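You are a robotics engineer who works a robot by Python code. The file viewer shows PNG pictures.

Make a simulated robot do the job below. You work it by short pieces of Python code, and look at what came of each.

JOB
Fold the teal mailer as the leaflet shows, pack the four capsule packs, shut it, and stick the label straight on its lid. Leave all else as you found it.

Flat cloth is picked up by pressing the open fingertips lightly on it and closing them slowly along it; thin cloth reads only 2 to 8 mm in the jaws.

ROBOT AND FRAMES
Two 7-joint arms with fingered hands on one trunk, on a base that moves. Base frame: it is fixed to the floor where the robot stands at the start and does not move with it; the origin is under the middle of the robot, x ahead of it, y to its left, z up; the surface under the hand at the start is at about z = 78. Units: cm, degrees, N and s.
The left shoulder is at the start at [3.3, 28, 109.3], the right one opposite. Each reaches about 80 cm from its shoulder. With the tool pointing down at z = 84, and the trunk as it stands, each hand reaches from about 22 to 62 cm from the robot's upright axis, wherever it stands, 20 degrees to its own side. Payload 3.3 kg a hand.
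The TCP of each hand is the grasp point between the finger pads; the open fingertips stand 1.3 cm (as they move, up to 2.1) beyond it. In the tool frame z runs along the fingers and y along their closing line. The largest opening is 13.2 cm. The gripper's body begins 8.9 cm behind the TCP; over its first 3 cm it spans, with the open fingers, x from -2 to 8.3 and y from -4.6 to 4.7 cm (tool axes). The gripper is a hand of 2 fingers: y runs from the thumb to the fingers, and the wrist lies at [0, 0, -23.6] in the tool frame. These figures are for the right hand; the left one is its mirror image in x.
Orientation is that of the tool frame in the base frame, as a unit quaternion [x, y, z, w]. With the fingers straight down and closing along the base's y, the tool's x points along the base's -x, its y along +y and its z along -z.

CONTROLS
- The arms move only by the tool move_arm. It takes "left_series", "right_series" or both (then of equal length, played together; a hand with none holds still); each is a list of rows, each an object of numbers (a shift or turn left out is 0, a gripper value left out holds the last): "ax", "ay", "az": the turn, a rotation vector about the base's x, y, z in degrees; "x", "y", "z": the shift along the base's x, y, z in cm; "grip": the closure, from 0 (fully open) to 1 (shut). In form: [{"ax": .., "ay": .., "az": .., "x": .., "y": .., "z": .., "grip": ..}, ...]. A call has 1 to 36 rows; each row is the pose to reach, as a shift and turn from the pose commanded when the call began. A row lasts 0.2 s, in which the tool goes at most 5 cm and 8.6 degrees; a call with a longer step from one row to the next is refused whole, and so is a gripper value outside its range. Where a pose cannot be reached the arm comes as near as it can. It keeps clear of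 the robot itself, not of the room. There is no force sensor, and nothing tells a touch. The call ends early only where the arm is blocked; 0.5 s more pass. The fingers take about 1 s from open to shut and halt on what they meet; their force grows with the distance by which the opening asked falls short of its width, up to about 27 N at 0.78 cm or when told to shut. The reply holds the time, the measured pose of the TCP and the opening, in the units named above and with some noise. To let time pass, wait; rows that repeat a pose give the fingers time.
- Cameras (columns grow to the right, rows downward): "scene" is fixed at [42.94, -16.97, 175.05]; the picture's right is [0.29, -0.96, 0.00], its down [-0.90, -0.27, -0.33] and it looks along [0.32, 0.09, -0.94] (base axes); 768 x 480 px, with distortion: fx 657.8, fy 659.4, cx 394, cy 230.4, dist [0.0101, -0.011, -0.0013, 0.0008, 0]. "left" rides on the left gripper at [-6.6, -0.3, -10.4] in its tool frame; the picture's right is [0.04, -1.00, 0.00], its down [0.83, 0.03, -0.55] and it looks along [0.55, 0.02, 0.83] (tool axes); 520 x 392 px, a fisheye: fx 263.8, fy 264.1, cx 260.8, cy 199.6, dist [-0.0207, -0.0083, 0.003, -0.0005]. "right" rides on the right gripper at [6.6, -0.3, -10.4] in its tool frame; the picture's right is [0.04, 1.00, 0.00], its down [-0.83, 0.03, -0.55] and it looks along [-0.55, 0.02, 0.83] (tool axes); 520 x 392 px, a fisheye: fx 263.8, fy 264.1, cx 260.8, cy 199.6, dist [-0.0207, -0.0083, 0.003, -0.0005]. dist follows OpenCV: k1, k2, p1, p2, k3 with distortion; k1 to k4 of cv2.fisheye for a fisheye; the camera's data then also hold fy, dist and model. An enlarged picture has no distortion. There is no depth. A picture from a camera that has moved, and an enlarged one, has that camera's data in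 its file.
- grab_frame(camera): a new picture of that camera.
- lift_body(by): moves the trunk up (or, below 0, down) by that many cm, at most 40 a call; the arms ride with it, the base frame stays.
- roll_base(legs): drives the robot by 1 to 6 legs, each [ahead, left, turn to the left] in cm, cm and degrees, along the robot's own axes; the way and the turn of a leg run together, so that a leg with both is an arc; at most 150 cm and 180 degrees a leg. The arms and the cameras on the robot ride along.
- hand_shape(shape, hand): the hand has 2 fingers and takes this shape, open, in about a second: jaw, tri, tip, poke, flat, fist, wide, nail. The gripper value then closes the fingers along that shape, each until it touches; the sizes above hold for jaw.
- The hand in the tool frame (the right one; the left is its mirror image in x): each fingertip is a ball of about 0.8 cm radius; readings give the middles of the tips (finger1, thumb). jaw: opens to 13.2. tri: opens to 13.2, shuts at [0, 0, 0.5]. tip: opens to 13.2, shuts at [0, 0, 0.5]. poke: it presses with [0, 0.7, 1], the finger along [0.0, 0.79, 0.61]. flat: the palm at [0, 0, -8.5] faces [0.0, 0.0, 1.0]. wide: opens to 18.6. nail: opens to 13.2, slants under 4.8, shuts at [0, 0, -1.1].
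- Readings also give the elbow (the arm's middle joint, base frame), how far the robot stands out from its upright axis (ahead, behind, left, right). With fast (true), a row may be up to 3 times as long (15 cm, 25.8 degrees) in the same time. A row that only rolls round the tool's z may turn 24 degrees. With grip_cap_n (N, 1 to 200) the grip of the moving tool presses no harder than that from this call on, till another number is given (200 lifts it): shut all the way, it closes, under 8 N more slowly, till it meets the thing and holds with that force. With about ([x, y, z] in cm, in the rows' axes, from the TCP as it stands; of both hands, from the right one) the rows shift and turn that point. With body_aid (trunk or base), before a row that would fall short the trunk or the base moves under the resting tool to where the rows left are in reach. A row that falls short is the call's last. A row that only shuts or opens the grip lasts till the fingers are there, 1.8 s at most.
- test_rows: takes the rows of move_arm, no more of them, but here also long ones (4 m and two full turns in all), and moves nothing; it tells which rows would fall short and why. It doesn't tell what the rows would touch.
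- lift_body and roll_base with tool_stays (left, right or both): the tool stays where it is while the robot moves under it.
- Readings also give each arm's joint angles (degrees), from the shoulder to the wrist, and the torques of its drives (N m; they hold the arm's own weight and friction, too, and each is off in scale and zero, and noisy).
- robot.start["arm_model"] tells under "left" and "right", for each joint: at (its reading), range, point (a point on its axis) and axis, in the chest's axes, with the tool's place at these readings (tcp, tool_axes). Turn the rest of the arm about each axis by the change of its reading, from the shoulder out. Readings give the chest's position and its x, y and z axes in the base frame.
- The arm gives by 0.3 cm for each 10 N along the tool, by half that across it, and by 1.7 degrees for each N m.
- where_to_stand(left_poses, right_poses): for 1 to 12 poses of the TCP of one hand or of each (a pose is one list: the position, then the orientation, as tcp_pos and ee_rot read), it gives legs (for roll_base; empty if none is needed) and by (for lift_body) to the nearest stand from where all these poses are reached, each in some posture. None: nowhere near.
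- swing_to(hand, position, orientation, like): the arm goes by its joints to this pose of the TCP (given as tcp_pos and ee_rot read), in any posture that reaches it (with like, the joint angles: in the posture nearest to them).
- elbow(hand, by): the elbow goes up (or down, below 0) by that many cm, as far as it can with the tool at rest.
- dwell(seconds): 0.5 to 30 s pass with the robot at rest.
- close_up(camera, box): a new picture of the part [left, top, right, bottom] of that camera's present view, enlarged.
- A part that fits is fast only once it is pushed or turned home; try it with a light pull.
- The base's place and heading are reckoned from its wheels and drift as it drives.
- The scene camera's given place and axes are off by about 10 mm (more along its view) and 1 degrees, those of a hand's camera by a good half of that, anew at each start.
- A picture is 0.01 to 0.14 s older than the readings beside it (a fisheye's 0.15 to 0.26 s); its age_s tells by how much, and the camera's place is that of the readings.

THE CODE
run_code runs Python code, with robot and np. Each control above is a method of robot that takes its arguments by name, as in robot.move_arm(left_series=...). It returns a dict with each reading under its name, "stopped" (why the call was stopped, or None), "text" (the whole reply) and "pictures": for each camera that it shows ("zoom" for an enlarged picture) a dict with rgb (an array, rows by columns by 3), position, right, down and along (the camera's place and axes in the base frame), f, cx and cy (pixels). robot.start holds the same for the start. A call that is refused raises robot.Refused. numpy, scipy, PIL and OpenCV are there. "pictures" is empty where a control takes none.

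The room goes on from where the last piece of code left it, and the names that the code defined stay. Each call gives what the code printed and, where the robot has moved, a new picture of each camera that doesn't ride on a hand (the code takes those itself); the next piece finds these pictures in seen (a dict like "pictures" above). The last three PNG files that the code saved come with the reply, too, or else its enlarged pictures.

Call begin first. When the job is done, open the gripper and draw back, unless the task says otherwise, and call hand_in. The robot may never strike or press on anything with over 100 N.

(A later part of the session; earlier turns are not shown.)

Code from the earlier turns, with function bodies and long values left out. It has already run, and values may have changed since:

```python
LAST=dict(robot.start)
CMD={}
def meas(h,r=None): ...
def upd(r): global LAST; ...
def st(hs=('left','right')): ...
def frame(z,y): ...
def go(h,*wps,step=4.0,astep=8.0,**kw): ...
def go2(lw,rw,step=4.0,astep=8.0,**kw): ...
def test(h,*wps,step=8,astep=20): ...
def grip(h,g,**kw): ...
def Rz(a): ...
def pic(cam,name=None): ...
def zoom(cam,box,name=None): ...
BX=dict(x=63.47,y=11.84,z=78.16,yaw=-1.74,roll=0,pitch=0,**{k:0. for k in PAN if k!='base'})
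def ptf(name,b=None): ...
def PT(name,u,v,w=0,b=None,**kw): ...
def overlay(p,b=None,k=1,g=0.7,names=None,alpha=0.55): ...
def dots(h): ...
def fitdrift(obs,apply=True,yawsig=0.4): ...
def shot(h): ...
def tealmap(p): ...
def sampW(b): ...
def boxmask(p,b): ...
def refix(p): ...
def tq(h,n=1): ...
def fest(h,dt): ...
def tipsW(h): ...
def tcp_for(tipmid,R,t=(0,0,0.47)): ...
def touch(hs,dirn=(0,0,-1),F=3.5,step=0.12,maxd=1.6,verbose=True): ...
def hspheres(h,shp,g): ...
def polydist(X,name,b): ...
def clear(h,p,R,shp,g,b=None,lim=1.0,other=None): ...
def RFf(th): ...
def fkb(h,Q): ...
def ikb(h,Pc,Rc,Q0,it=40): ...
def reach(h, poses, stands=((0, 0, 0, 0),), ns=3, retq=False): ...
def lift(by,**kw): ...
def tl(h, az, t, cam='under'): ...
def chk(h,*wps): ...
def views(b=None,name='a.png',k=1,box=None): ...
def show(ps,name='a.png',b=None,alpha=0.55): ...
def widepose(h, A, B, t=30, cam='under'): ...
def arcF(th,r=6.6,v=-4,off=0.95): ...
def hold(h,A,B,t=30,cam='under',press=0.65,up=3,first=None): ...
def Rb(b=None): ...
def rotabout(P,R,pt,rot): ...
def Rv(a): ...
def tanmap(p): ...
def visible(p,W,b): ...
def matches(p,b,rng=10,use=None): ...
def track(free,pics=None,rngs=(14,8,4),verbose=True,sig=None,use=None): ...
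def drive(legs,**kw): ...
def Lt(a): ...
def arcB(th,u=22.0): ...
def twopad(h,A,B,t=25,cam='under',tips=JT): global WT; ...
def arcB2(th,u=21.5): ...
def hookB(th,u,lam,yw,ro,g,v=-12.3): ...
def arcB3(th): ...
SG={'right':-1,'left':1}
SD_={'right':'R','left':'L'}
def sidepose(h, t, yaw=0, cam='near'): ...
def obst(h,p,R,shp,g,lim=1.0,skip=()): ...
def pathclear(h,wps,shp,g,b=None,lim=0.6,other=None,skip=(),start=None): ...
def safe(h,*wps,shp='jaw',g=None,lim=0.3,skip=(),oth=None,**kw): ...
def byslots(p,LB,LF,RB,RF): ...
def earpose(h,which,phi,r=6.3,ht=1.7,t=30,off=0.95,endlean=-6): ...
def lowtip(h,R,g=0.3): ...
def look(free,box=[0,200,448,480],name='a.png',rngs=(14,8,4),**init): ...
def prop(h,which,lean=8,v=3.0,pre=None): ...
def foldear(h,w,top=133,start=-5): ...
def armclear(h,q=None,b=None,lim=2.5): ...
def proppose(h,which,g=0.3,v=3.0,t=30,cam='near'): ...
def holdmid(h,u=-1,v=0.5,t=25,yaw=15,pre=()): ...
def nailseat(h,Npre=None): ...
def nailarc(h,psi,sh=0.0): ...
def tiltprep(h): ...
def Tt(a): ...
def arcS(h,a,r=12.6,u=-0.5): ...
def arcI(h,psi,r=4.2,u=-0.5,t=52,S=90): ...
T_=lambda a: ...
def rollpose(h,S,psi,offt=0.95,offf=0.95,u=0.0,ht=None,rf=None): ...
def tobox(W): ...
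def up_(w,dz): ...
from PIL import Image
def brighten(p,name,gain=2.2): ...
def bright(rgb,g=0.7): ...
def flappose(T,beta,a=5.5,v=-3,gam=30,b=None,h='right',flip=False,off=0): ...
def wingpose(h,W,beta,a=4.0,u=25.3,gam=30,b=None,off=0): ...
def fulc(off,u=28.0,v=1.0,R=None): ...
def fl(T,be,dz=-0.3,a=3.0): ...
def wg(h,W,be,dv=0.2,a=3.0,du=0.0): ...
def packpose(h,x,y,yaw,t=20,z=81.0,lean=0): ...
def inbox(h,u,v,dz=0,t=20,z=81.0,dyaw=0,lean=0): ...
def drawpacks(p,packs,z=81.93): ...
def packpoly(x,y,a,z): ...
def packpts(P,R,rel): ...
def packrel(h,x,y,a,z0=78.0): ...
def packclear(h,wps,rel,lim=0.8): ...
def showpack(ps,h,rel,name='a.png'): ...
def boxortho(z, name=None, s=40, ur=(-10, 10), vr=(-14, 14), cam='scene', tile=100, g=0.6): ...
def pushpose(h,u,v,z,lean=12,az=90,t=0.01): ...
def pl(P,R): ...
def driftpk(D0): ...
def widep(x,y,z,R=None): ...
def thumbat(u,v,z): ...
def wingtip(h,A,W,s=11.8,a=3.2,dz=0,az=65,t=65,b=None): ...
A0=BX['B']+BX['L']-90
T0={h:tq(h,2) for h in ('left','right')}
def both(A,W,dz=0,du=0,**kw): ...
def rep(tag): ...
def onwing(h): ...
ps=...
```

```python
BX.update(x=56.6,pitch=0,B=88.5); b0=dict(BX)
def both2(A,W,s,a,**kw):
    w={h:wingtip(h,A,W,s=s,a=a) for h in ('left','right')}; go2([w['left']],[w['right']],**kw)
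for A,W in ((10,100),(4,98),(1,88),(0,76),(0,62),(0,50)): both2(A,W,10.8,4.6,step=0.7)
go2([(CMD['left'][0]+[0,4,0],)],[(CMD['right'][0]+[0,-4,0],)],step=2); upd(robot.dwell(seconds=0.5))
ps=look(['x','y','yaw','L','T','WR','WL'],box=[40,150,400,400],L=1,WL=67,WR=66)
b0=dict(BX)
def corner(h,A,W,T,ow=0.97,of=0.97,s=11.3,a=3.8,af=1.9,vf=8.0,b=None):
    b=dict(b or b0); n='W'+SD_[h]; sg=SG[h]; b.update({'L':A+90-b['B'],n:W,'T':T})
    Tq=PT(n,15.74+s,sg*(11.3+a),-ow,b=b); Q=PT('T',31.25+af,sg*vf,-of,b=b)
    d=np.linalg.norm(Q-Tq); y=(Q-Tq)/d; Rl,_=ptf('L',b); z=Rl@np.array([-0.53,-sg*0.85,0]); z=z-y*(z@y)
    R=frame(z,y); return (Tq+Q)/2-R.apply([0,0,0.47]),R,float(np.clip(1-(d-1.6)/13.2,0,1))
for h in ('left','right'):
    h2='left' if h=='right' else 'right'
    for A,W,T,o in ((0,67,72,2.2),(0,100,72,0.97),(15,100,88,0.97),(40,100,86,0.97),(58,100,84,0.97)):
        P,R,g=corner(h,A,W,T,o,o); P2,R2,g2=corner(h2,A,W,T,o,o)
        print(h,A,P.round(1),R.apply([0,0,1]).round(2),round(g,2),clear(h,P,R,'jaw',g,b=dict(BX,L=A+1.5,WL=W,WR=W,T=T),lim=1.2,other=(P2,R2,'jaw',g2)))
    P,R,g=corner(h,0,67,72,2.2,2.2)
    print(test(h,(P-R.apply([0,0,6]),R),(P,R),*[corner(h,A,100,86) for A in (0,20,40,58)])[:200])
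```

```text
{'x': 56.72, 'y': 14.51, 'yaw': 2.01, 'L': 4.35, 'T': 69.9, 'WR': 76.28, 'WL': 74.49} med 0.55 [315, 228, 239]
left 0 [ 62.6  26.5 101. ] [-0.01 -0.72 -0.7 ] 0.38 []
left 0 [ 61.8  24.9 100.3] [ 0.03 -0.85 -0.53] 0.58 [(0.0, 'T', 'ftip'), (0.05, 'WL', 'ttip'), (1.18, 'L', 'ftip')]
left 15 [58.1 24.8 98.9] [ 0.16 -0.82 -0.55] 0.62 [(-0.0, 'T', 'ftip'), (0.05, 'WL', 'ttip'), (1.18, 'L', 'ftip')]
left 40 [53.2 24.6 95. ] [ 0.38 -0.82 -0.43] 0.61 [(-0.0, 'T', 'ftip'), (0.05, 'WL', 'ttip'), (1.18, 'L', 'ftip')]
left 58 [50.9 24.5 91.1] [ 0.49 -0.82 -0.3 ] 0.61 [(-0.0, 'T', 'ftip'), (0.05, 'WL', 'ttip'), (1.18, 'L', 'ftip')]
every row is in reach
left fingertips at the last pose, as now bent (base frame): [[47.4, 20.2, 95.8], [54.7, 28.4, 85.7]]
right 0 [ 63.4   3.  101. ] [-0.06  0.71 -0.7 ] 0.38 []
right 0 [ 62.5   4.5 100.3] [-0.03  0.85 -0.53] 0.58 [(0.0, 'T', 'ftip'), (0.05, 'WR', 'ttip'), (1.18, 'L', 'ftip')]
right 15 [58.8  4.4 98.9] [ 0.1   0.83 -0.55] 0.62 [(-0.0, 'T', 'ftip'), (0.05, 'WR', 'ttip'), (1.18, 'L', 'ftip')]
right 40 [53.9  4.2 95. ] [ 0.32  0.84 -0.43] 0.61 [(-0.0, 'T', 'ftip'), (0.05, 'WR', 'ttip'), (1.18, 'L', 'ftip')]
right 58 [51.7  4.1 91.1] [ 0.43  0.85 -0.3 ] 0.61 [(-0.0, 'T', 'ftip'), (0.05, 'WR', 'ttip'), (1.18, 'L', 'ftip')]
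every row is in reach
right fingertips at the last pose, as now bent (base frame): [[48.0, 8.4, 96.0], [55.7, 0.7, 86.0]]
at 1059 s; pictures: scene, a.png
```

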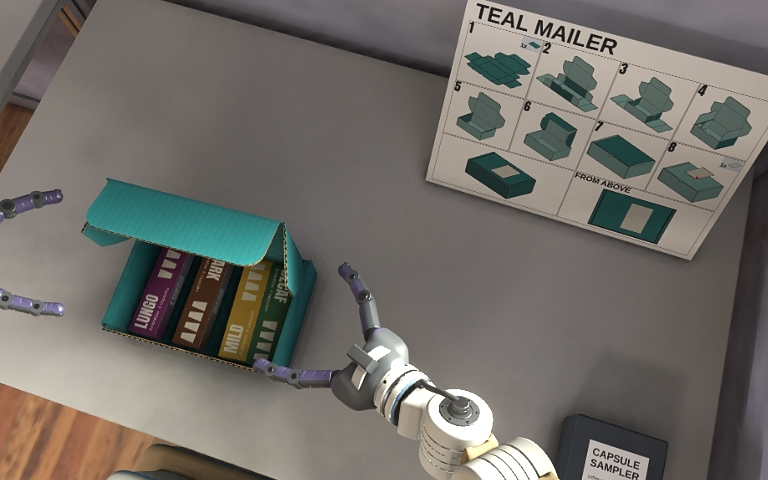

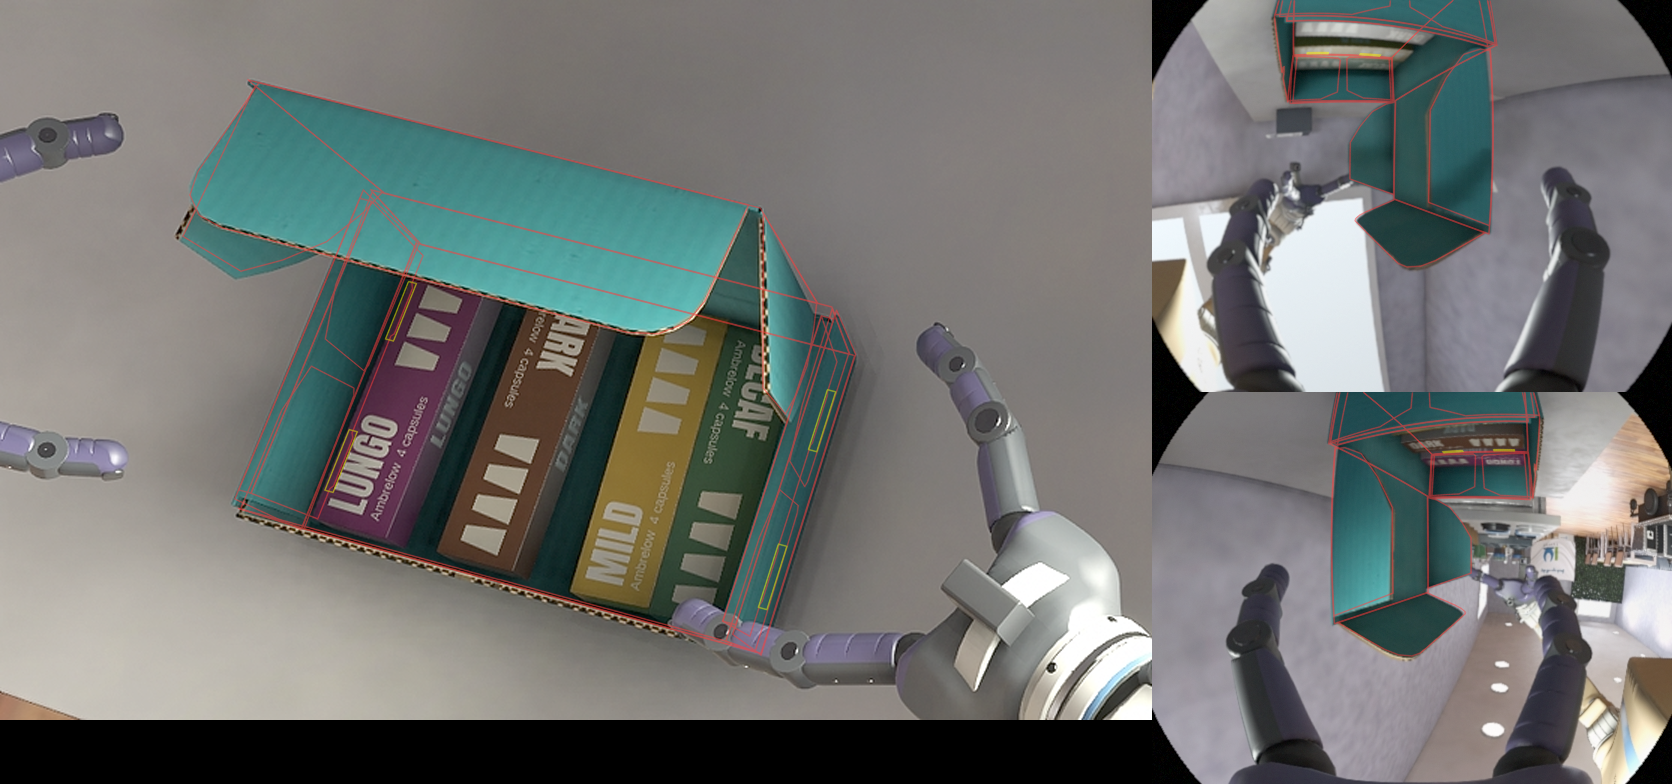

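```python
A0=BX['B']+BX['L']-90
for h in ('left','right'):
    P,R,g=corner(h,A0,74,71,2.0,2.0)
    safe(h,(CMD[h][0]+[2,SG[h]*4,2],None,g),(P-R.apply([0,0,5]),R,g),(P,R,g),step=3,lim=0.4,g=g)
upd(robot.dwell(seconds=0.6)); T0={h:tq(h,2) for h in ('left','right')}
ps=track(['x','y','yaw','L','T','WR','WL'],[zoom('scene',[40,150,400,400]),pic('left'),pic('right')],rngs=(8,4))
def bothc(A,W,T,dz=0,step=0.6,**kw):
    w={h:corner(h,A,W,T,**kw) for h in ('left','right')}
    go2([up_(w['left'],dz)],[up_(w['right'],dz)],step=step,astep=5)
bothc(A0,76,71,of=1.3); bothc(A0,88,71,of=1.3); bothc(A0,100,72,of=1.1); rep('wings')
for A,T in ((5,78),(9,84),(13,88),(17,90),(22,90)):
    bothc(A,101,T,dz=-0.15); rep(A)
ps=look(['x','y','yaw','L','T','WR','WL'],box=[40,170,400,420],L=22,T=88,WL=96,WR=96)
```

```text
{'x': 56.51, 'y': 14.49, 'yaw': 1.5, 'L': 3.65, 'T': 67.69, 'WR': 76.21, 'WL': 78.63} med 0.72 [338, 296, 311]
wings ('left', [-0.31, 0.23, -0.13], [0.5, 0.4, 0.5]) ('right', [-0.01, -0.12, 0.22], [2.9, 0.6, -1.9])
5 ('left', [-0.11, 0.25, -0.04], [-0.1, 1.6, 2.6]) ('right', [-0.06, 0.04, 0.17], [1.9, -1.0, 0.6])
9 ('left', [-0.26, 0.08, 0.06], [1.4, -0.2, 3.8]) ('right', [-0.09, -0.17, 0.17], [2.2, 0.0, -0.4])
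13 ('left', [-0.26, 0.17, -0.08], [2.0, 1.3, 4.1]) ('right', [0.02, -0.05, 0.15], [3.4, 1.1, -1.5])
17 ('left', [-0.25, 0.32, -0.05], [2.5, -0.7, 4.9]) ('right', [-0.11, 0.01, 0.39], [4.5, 1.0, -0.7])
22 ('left', [-0.15, 0.09, 0.04], [7.6, -4.5, 1.9]) ('right', [0.02, -0.11, 0.2], [4.5, 3.0, -1.4])
{'x': 56.46, 'y': 14.41, 'yaw': 2.36, 'L': 25.42, 'T': 81.36, 'WR': 103.47, 'WL': 101.0} med 0.88 [294, 219, 273]
at 1078 s; pictures: scene, a.png
```

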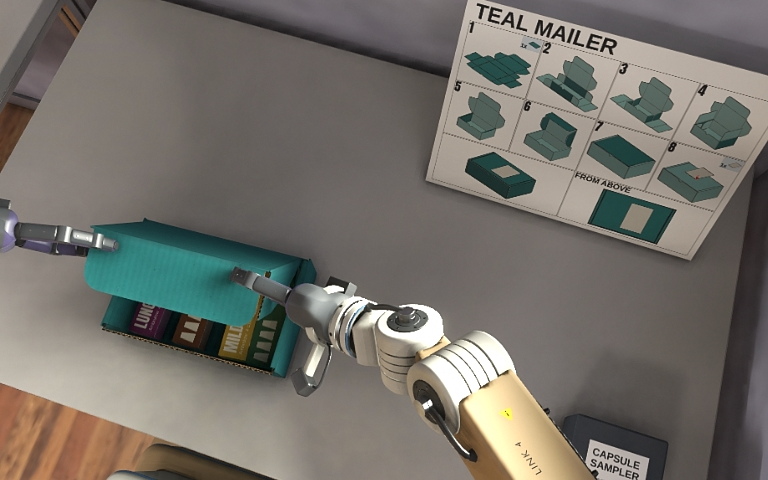

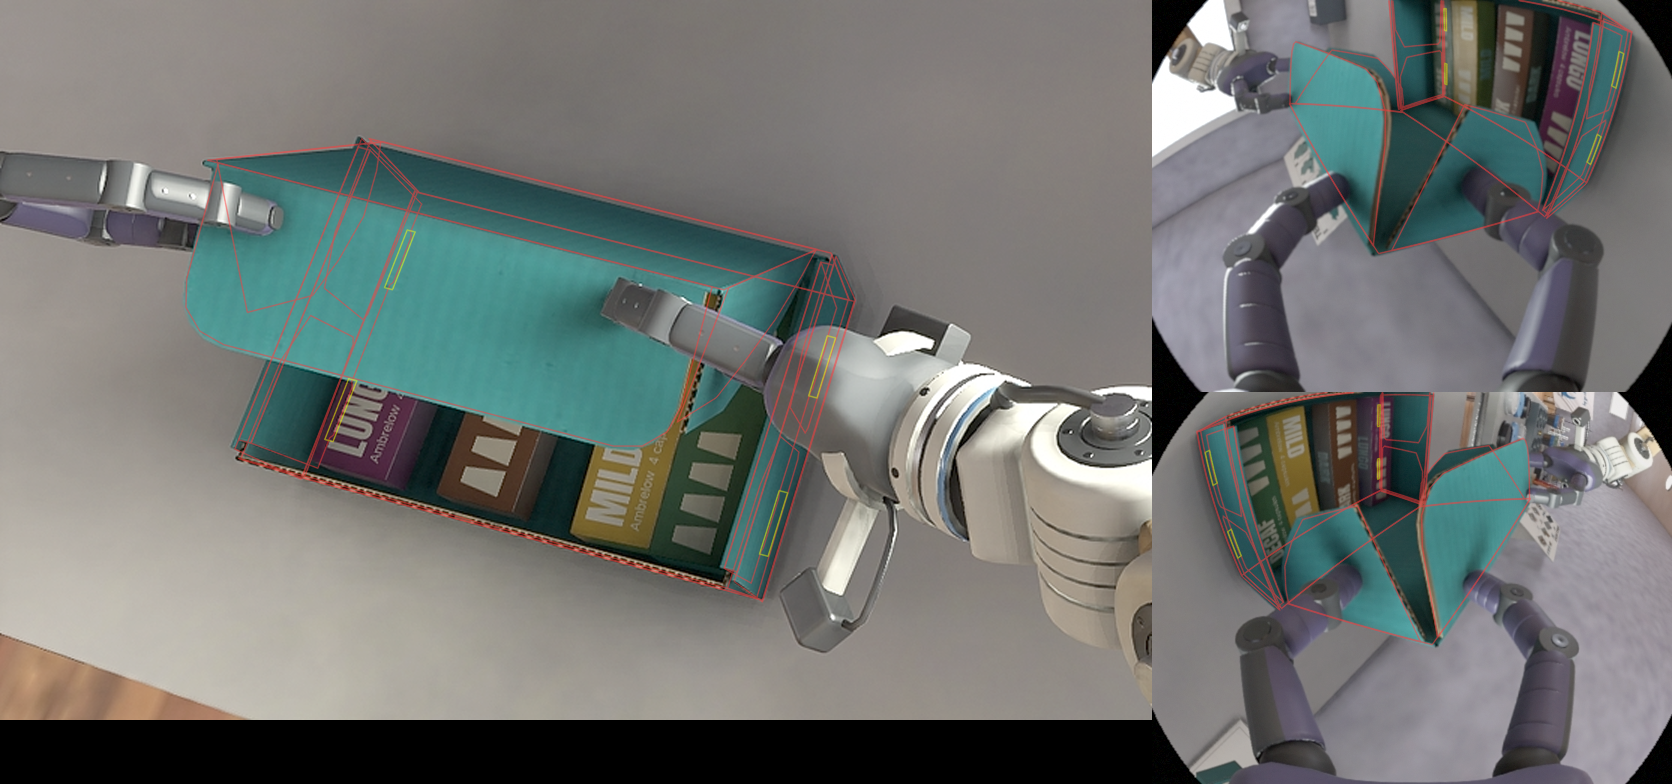

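```python
b0['x']=56.6
for A,W,T in ((28,99,86),(35,97,84),(42,96,83),(49,96,82),(56,95,81)):
    bothc(A,W,T,dz=-0.15,step=0.8); rep(A)
ps=look(['x','y','yaw','L','T','WR','WL'],box=[40,190,400,440],L=58,T=78,WL=96,WR=96)
```

```text
28 ('left', [-0.27, 0.02, -0.0], [7.8, -6.0, 0.2]) ('right', [-0.17, -0.25, 0.19], [7.1, 3.5, -2.9])
35 ('left', [-0.24, 0.06, -0.04], [11.5, -8.0, -1.4]) ('right', [0.08, -0.08, 0.23], [9.3, 4.7, -4.8])
42 ('left', [-0.25, 0.2, -0.02], [11.2, -7.3, -1.0]) ('right', [-0.1, -0.02, 0.13], [12.2, 6.8, -6.2])
49 ('left', [-0.3, 0.09, -0.15], [14.4, -9.7, -4.9]) ('right', [-0.11, -0.07, 0.18], [17.5, 11.4, -10.2])
56 ('left', [-0.3, 0.06, -0.22], [18.2, -12.8, -8.0]) ('right', [-0.11, 0.04, 0.2], [15.9, 10.3, -9.1])
{'x': 56.24, 'y': 14.44, 'yaw': 2.57, 'L': 59.24, 'T': 76.27, 'WR': 98.03, 'WL': 90.25} med 0.68 [214, 196, 215]
at 1083 s; pictures: scene, a.png
```

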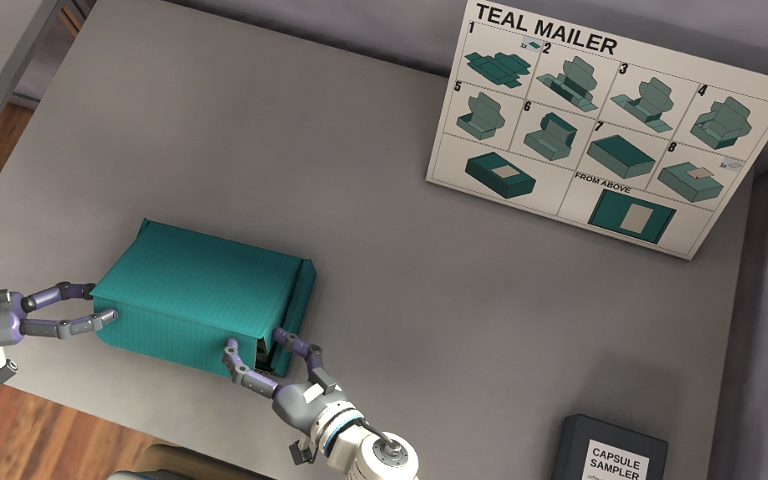

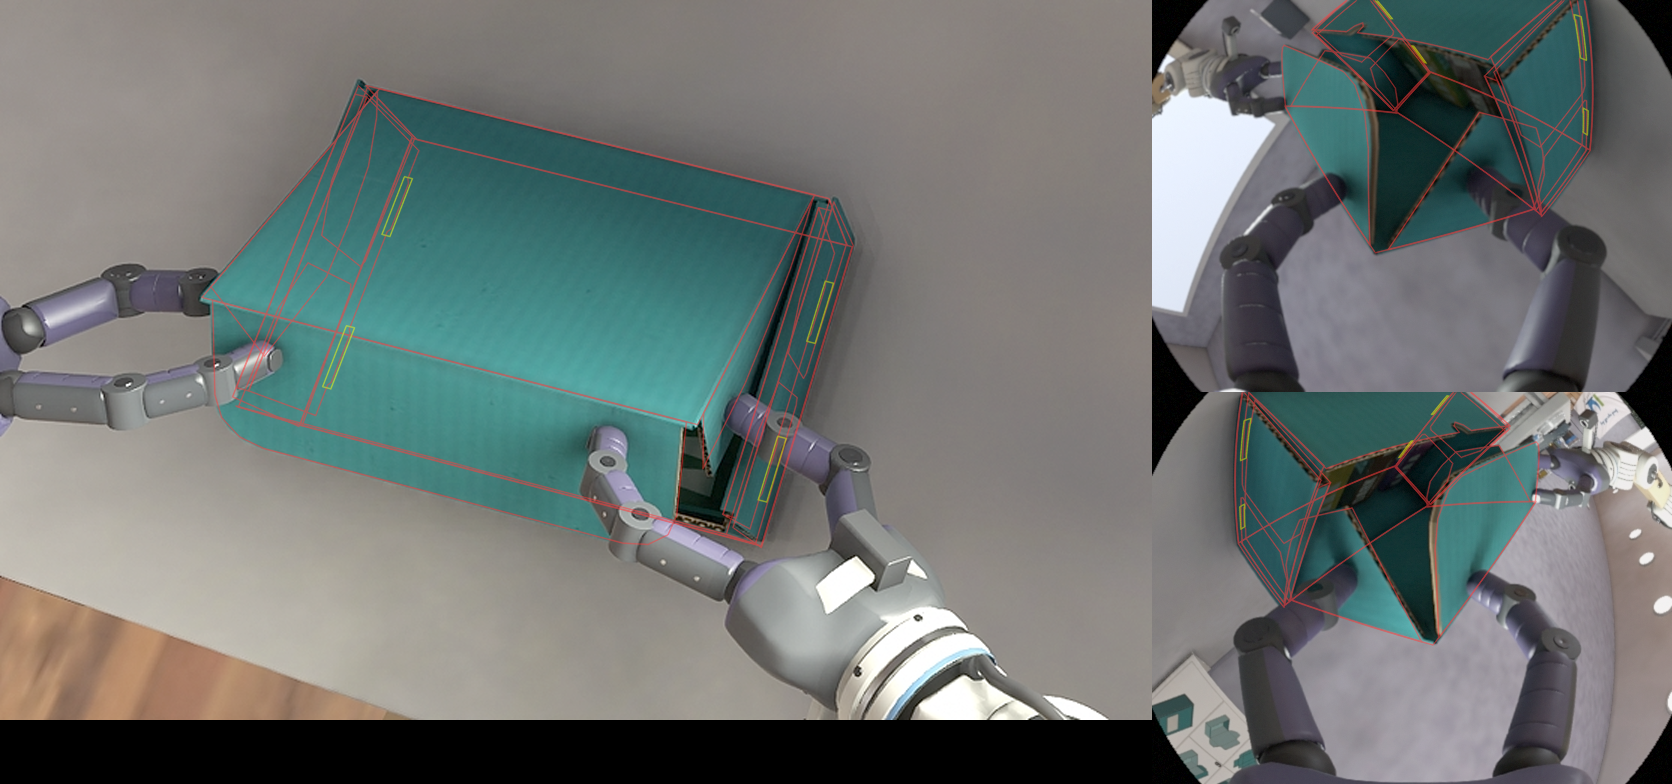

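```python
bothc(56,90,80,ow=1.8,step=0.5)
for A in (53,49,45): bothc(A,90,74,ow=1.8,of=1.3,step=0.7)
upd(robot.dwell(seconds=0.6))
ps=look(['x','y','yaw','L','T','WR','WL'],box=[40,190,400,440],L=50,T=72,WL=90,WR=90)
```

```text
{'x': 56.17, 'y': 14.47, 'yaw': 2.62, 'L': 45.08, 'T': 70.79, 'WR': 91.8, 'WL': 87.21} med 0.51 [242, 209, 233]
at 1088 s; pictures: scene, a.png
```

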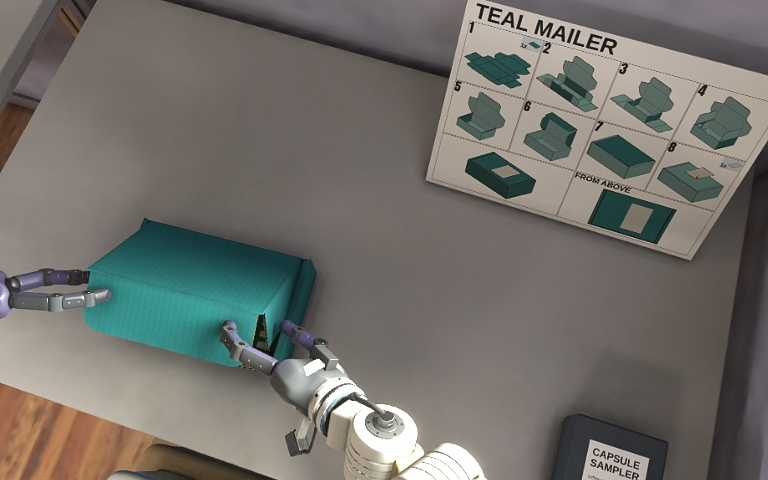

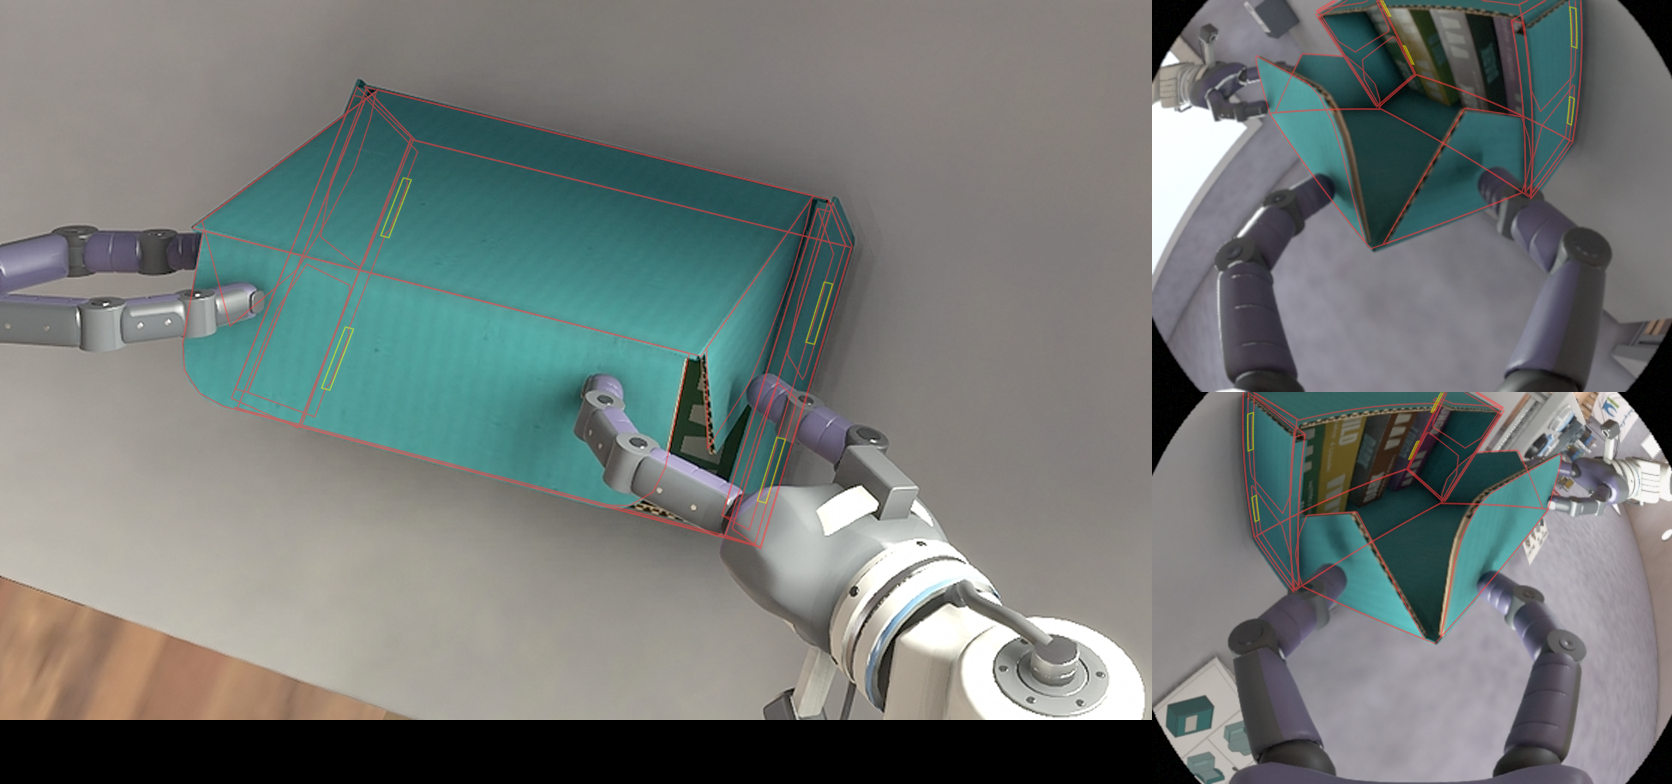

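```python
b0.update(x=BX['x']+0.2)
for A in (42,38): bothc(A,88,70,ow=2.2,of=1.8,step=0.7)
upd(robot.dwell(seconds=0.6))
ps=look(['x','y','yaw','L','T','WR','WL'],box=[40,190,400,440],L=43,T=70,WL=88,WR=88)
```

```text
{'x': 56.17, 'y': 14.46, 'yaw': 2.8, 'L': 44.74, 'T': 69.24, 'WR': 94.1, 'WL': 88.92} med 0.52 [255, 193, 219]
at 1090 s; pictures: scene, a.png
```

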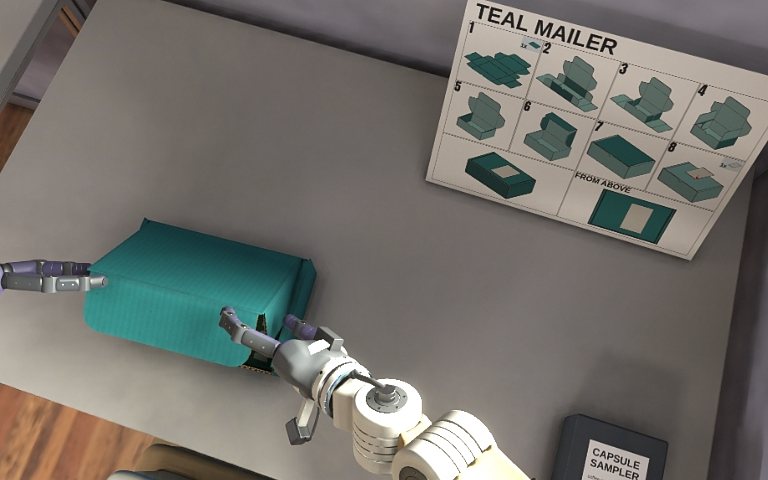

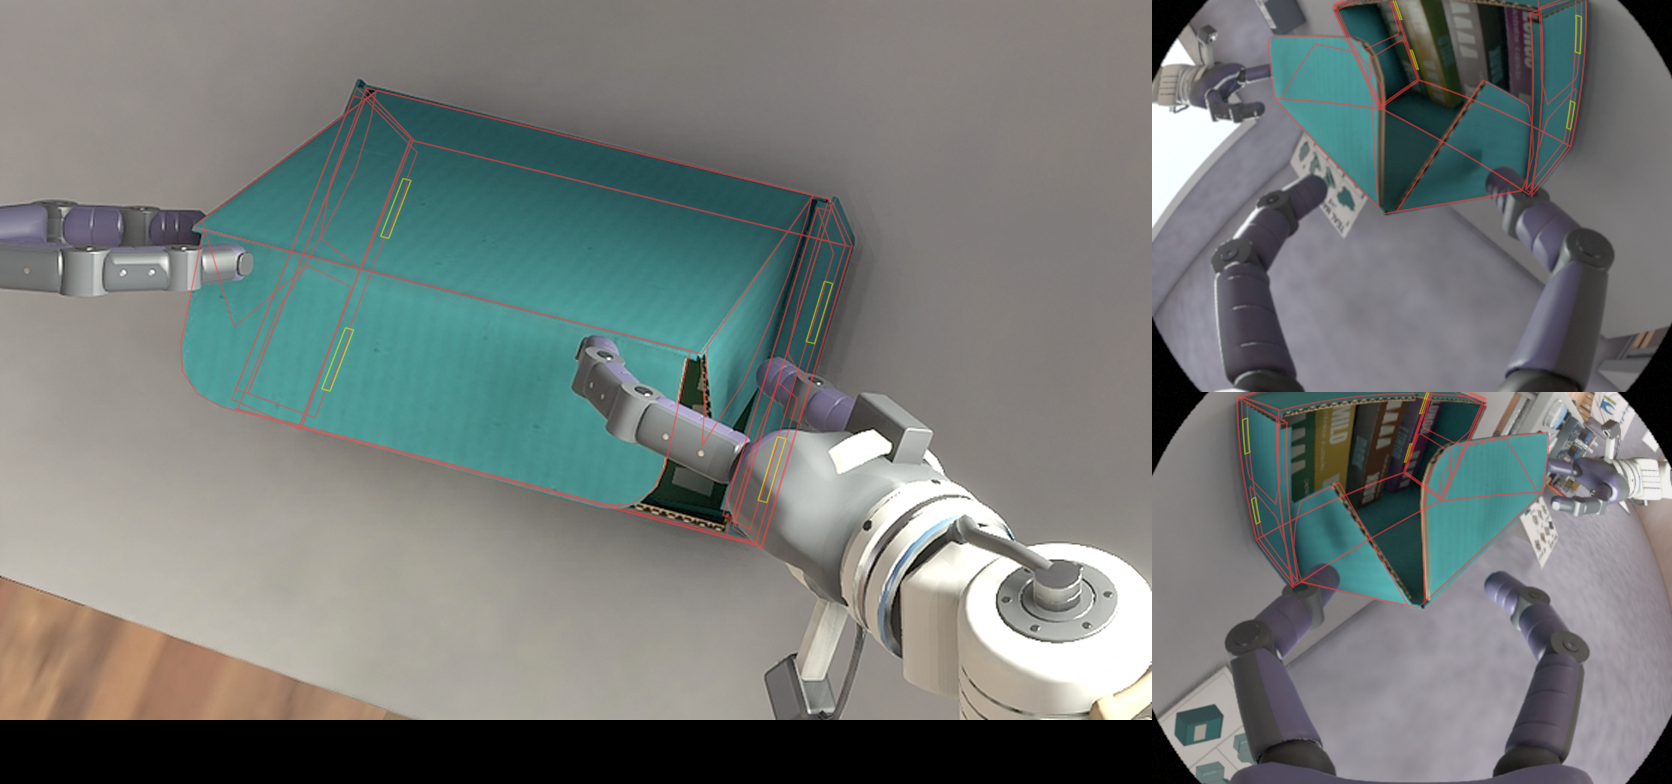

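```python
w={h:(CMD[h][0]-CMD[h][1].apply([0,0,6]),) for h in ('left','right')}; go2([w['left']],[w['right']],step=2)
safe('left',([46,33,90],tl('left',55,60),1.0),lim=0.5,grip_cap_n=6)
safe('right',([50,-8,99],tl('right',70,40)),lim=0.5); upd(robot.dwell(seconds=0.6))
BX.update(x=56.4,B=89.5,L=43,WR=89,WL=89)
ps=track(['x','y','yaw','B','F','L','T'],[zoom('scene',[60,200,360,400]),pic('left'),pic('right')],rngs=(8,4,3),sig={'B':2,'F':2}); show(ps,'a.png')
_=boxortho(86.0,'r1.png',s=45)
```

```text
{'x': 56.66, 'y': 14.43, 'yaw': 2.24, 'B': 91.65, 'F': 85.48, 'L': 41.96, 'T': 68.27} med 0.21 [221, 240, 347]
at 1097 s; pictures: scene, a.png, r1.png
```

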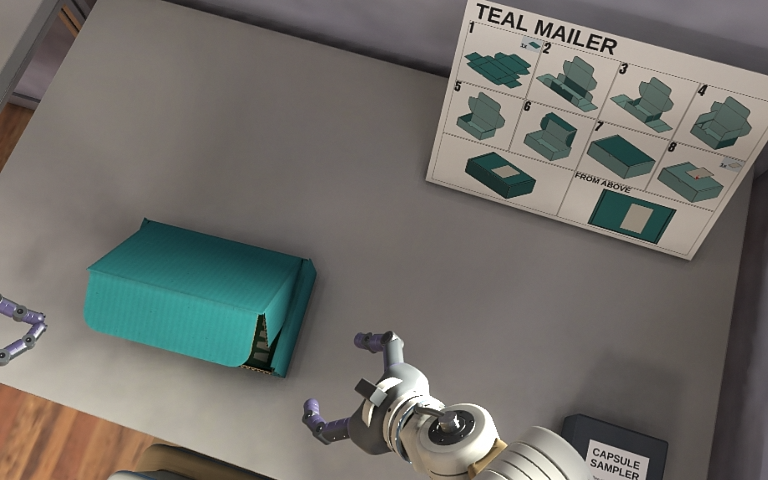

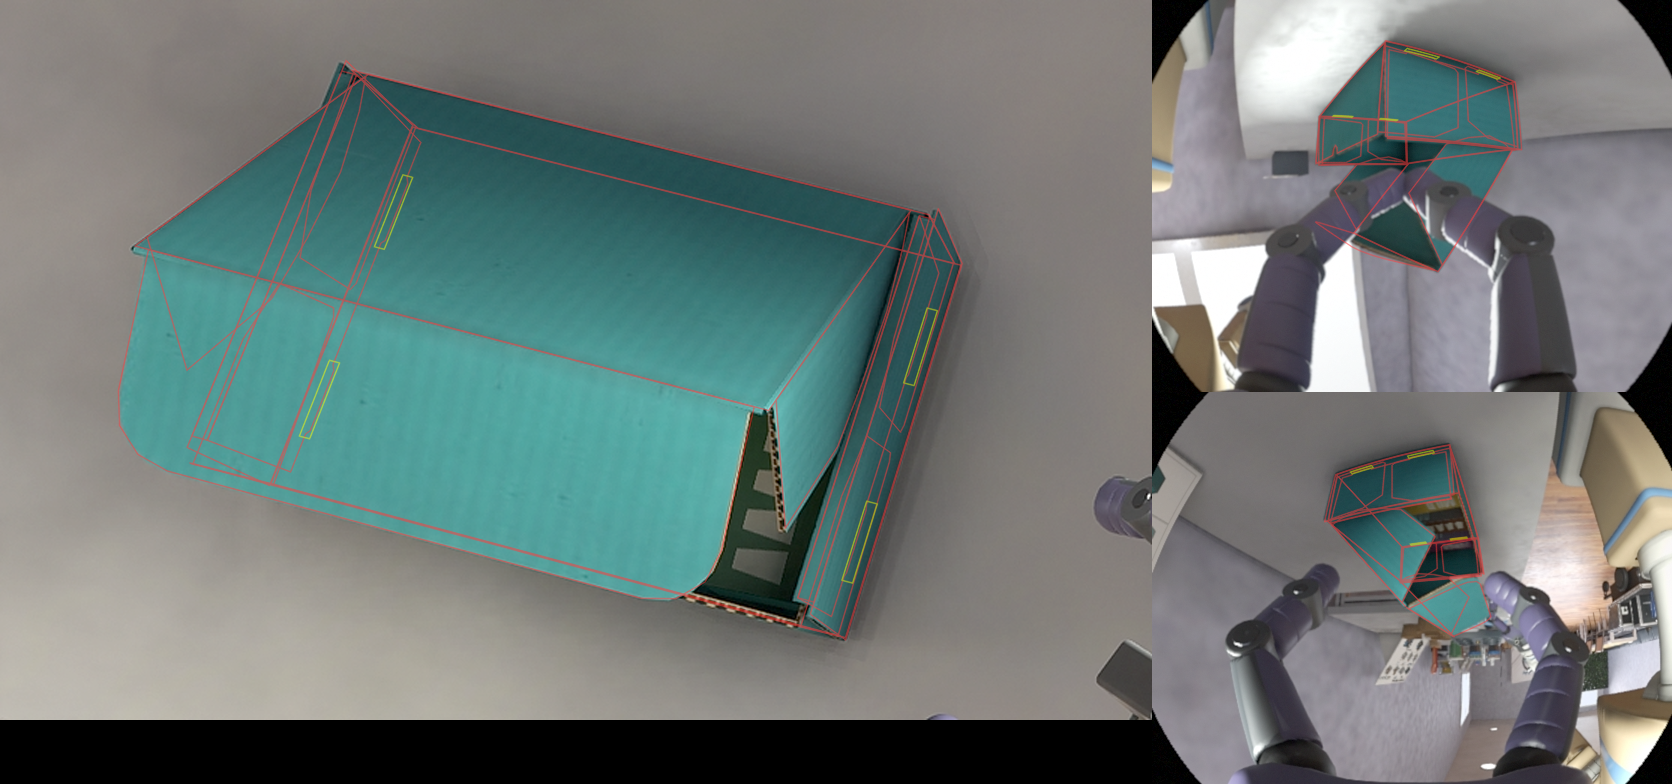

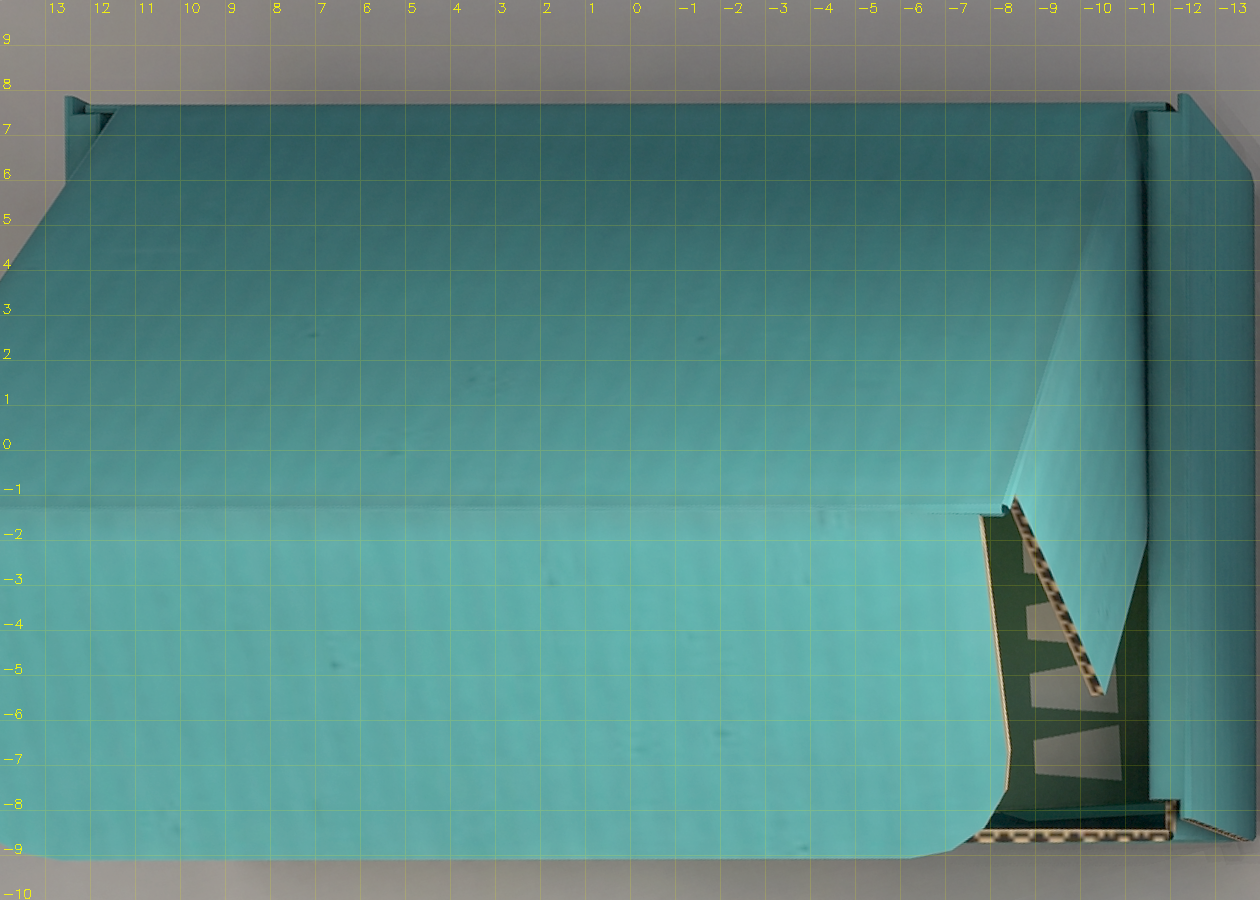

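```python
BX.update(x=56.54,yaw=2.3,B=91.8,F=86.4,L=41.8,T=68.5); b0=dict(BX); A0=BX['B']+BX['L']-90
def tuck(A,T,ol=0.97,of=0.97,s=8.5,af=4.3,v=-3.0,tin=15,b=None,h='right'):
    b=dict(b or b0); b.update(L=A+90-b['B'],T=T)
    Tq=PT('L',15.74+s,v,-ol,b=b); Q=PT('T',31.25+af,v,-of,b=b)
    d=np.linalg.norm(Q-Tq); y=(Q-Tq)/d; ev=Rz(b['yaw']).apply([0,1,0]); z=np.cross(y,ev); z*=-np.sign(z[2])
    z=z*np.cos(np.radians(tin))-SG[h]*ev*np.sin(np.radians(tin)); R=frame(z,y)
    return (Tq+Q)/2-R.apply([0,0,0.47]),R,float(np.clip(1-(d-1.6)/13.2,0,1))
RG=Rb()*tl('left',50,62)
def guard(off,z=84.2,v=5.5): 
    X=PT('F',-7.95-(z-78.14),v,-(0.97+off)); return tcp_for(X,RG,(0,0,0.47)),RG
print(guard(0)[0],[ (o,clear('left',*guard(o),'jaw',1.0,lim=0.8)) for o in (0,0.5,0.8)])
SCH=((50,80),(56,93),(60,105),(62,110),(65,110),(69,108))
for A,T in ((A0,68.5),)+SCH:
    P,R,g=tuck(A,T); print(A,T,P.round(1),R.apply([0,0,1]).round(2),round(g,2),clear('right',P,R,'jaw',g,b=dict(BX,L=A-1.8,T=T),lim=1.0,other=(*guard(0.5),'jaw',1.0)),tobox(PT('T',38.44,0,-0.14,L=A-1.8,T=T)).round(2))
P,R,g=tuck(A0,68.5,2,2)
print(test('right',(P-R.apply([0,0,5]),R),(P,R),*[tuck(A,T) for A,T in SCH])[:200]); print(test('left',guard(4),guard(0.5))[:200])
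```

```text
[46.75 19.86 84.35] [(0, [(-1.03, 'F', 't2'), (-0.36, 'EFL', 't1'), (-0.34, 'IL', 't1'), (-0.34, 'PL', 't1'), (-0.21, 'SL', 't1')]), (0.5, [(-0.63, 'F', 't1'), (-0.26, 'EFL', 't1'), (0.05, 'SL', 't1'), (0.13, 'IL', 't1'), (0.13, 'PL', 't1')]), (0.8, [(-0.38, 'F', 't1'), (-0.09, 'EFL', 't1'), (0.27, 'SL', 't1'), (0.42, 'IL', 't1'), (0.42, 'PL', 't1')])]
43.599999999999994 68.5 [54.4 11.2 95. ] [-0.35  0.25 -0.9 ] 0.32 [(0.03, 'T', 'ftip'), (0.05, 'L', 'ttip')] [[-9.71  0.   16.44]]
50 80 [53.6 11.2 93.5] [-0.18  0.25 -0.95] 0.36 [(0.03, 'T', 'ftip'), (0.06, 'L', 'ttip')] [[-9.77  0.   13.24]]
56 93 [53.2 11.2 91.9] [-0.    0.26 -0.97] 0.41 [(0.04, 'T', 'ftip'), (0.06, 'L', 'ttip')] [[-8.98  0.   10.37]]
60 105 [53.1 11.2 90.8] [ 0.13  0.26 -0.96] 0.46 [(0.03, 'T', 'ftip'), (0.06, 'L', 'ttip')] [[-7.72  0.    8.63]]
62 110 [53.1 11.2 90.4] [ 0.18  0.27 -0.95] 0.49 [(0.03, 'T', 'ftip'), (0.06, 'L', 'ttip')] [[-7.13  0.    7.97]]
65 110 [52.9 11.2 89.8] [ 0.23  0.27 -0.93] 0.49 [(0.03, 'T', 'ftip'), (0.06, 'L', 'ttip')] [[-7.12  0.    7.19]]
69 108 [52.6 11.2 89. ] [ 0.29  0.27 -0.92] 0.48 [(0.03, 'T', 'ftip'), (0.06, 'L', 'ttip'), (0.48, 'F', 'ftip')] [[-7.29  0.    6.17]]
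every row is in reach
right fingertips at the last pose, as now bent (base frame): [[48.5, 11.1, 87.2], [57.0, 11.5, 90.0]]
every row is in reach
left fingertips at the last pose, as now bent (base frame): [[45.9, 19.3, 84.0], [46.8, 20.1, 84.0]]
at 1097 s; pictures: scene
```

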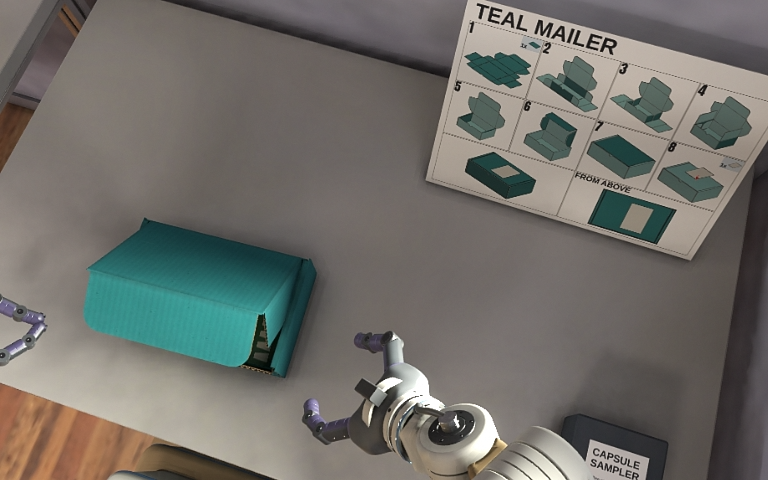

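```python
RG=Rb()*tl('left',48,60); GG=0.2
def guard(off,z=84.3,v=4.5): 
    X=PT('F',-7.95-(z-78.14),v,-(0.97+off)); return tcp_for(X,RG,(0,-(1.6+13.2*(1-GG))/2,0.47)),RG,GG
print(guard(0)[0],[ (o,clear('left',*guard(o)[:2],'jaw',GG,lim=0.8)) for o in (0,0.2)])
for A,T in ((56,93),(69,108)):
    P,R,g=tuck(A,T); print(clear('right',P,R,'jaw',g,b=dict(BX,L=A-1.8,T=T),lim=1.0,other=(*guard(0)[:2],'jaw',GG)),clear('left',*guard(0)[:2],'jaw',GG,b=dict(BX,L=A-1.8,T=T-8),lim=1.5))
grip('left',GG,grip_cap_n=25)
safe('left',(guard(3)[0]+[0,6,2],RG),guard(2),guard(0.25),step=2.5,lim=0.1); print(tobox(tipsW('left')).round(2))
P,R,g=tuck(A0,68.5,1.7,1.7)
safe('right',(P-R.apply([0,0,7])+[0,-4,0],R,g),(P-R.apply([0,0,4]),R,g),(P,R,g),step=3,lim=0.4,g=g,grip_cap_n=25)
upd(robot.dwell(seconds=0.6)); print(armclear('right'),armclear('left')); ps=views(BX,box=[40,190,400,440]); st()
```

```text
[42.43 14.6  84.46] [(0, [(-0.01, 'F', 'ttip')]), (0.2, [(0.19, 'F', 'ttip')])]
[(0.04, 'T', 'ftip'), (0.06, 'L', 'ttip')] [(-0.01, 'F', 'ttip')]
[(0.03, 'T', 'ftip'), (0.06, 'L', 'ttip'), (0.48, 'F', 'ftip')] [(-0.01, 'F', 'ttip'), (0.2, 'T', 'ttip')]
[[-18.62  -3.5    6.02]
 [ -9.55   4.71   5.88]]
[] []
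left p [42.12 14.92 84.44] err [-0.06  0.33 -0.01] rerr [-0.4   0.08 -0.21] z [ 0.6  -0.63 -0.5 ] y [-0.72 -0.7   0.01] open 10.42 q [21.1, 29.8, -111.0, 101.6, 48.5, -24.5, -62.4]
right p [54.44 11.29 95.5 ] err [-0.11  0.06 -0.11] rerr [-0.19 -0.02 -0.13] z [-0.34  0.24 -0.91] y [-0.94 -0.03  0.34] open 9.56 q [88.5, -13.2, -121.0, 43.9, -62.2, 44.5, -26.2]
at 1104 s; pictures: scene, a.png
```

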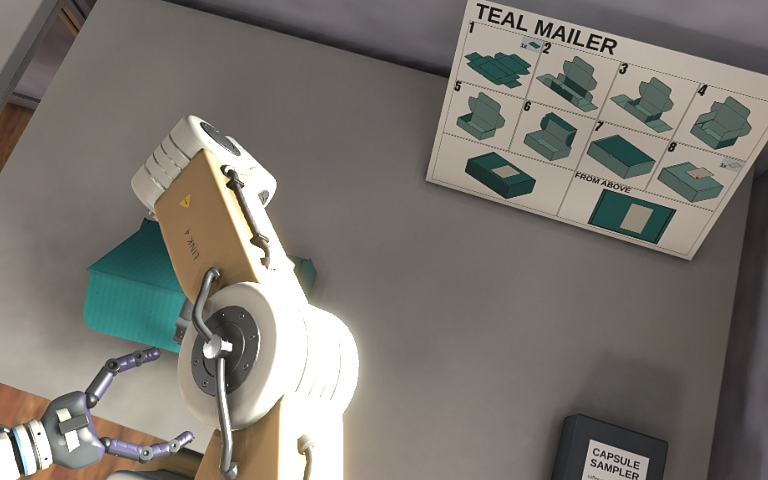

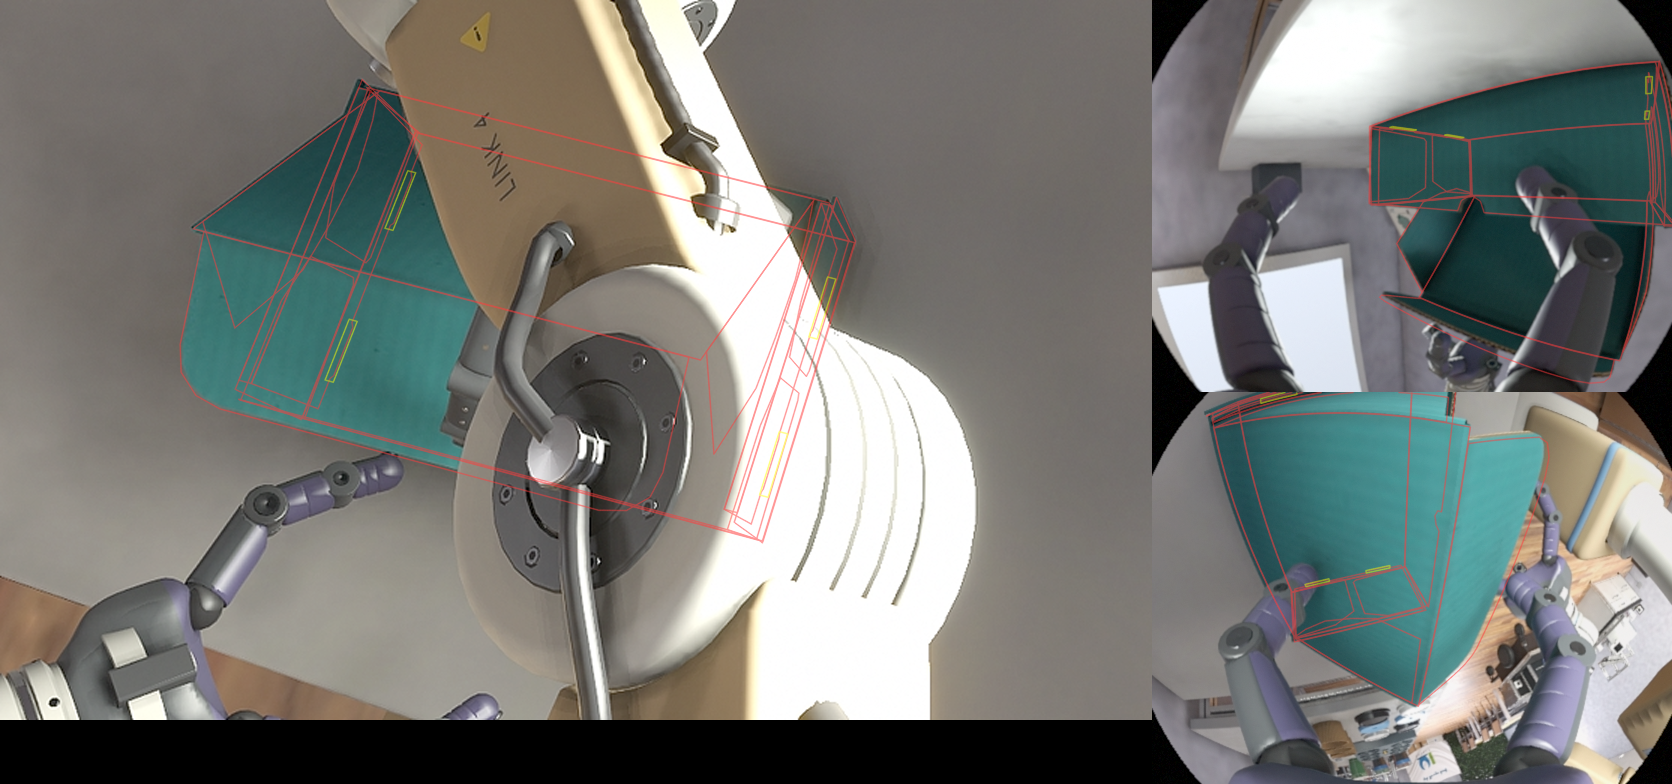

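```python
go('left',guard(0.03),step=0.3)
for A,T in ((A0+1,70),(47,75),(50,81),(53,87),(56,95),(58,101),(60,107)):
    go('right',tuck(A,T),step=0.7,astep=5)
print((meas('right')[0]-CMD['right'][0]).round(2),LAST['right_opening'],tobox(tipsW('right')).round(2))
ps=look(['x','y','yaw','B','L','T'],box=[40,190,400,440],L=58,T=101,rngs=(10,6,4))
print(tobox(PT('T',38.44,0,-0.14)).round(2),tobox(PT('F',-15.72,0,0.14)).round(2))
q=zoom('right',[250,0,450,200]); q2=zoom('left',[200,100,460,360]); Image.fromarray(np.hstack([overlay(q,BX,names=['T','F']),overlay(q2,BX,names=['T','F'])])).save('z1.png')
```

```text
[-0.19 -0.07  0.29] 7.16 [[-7.9  -3.07 11.79]
 [ 0.76 -3.11 13.12]]
{'x': 56.57, 'y': 14.39, 'yaw': 1.96, 'B': 91.34, 'L': 57.86, 'T': 96.95} med 0.6 [175, 153, 128]
[[-8.59  0.    9.21]] [[-8.3   0.    7.76]]
at 1112 s; pictures: scene, a.png, z1.png
```

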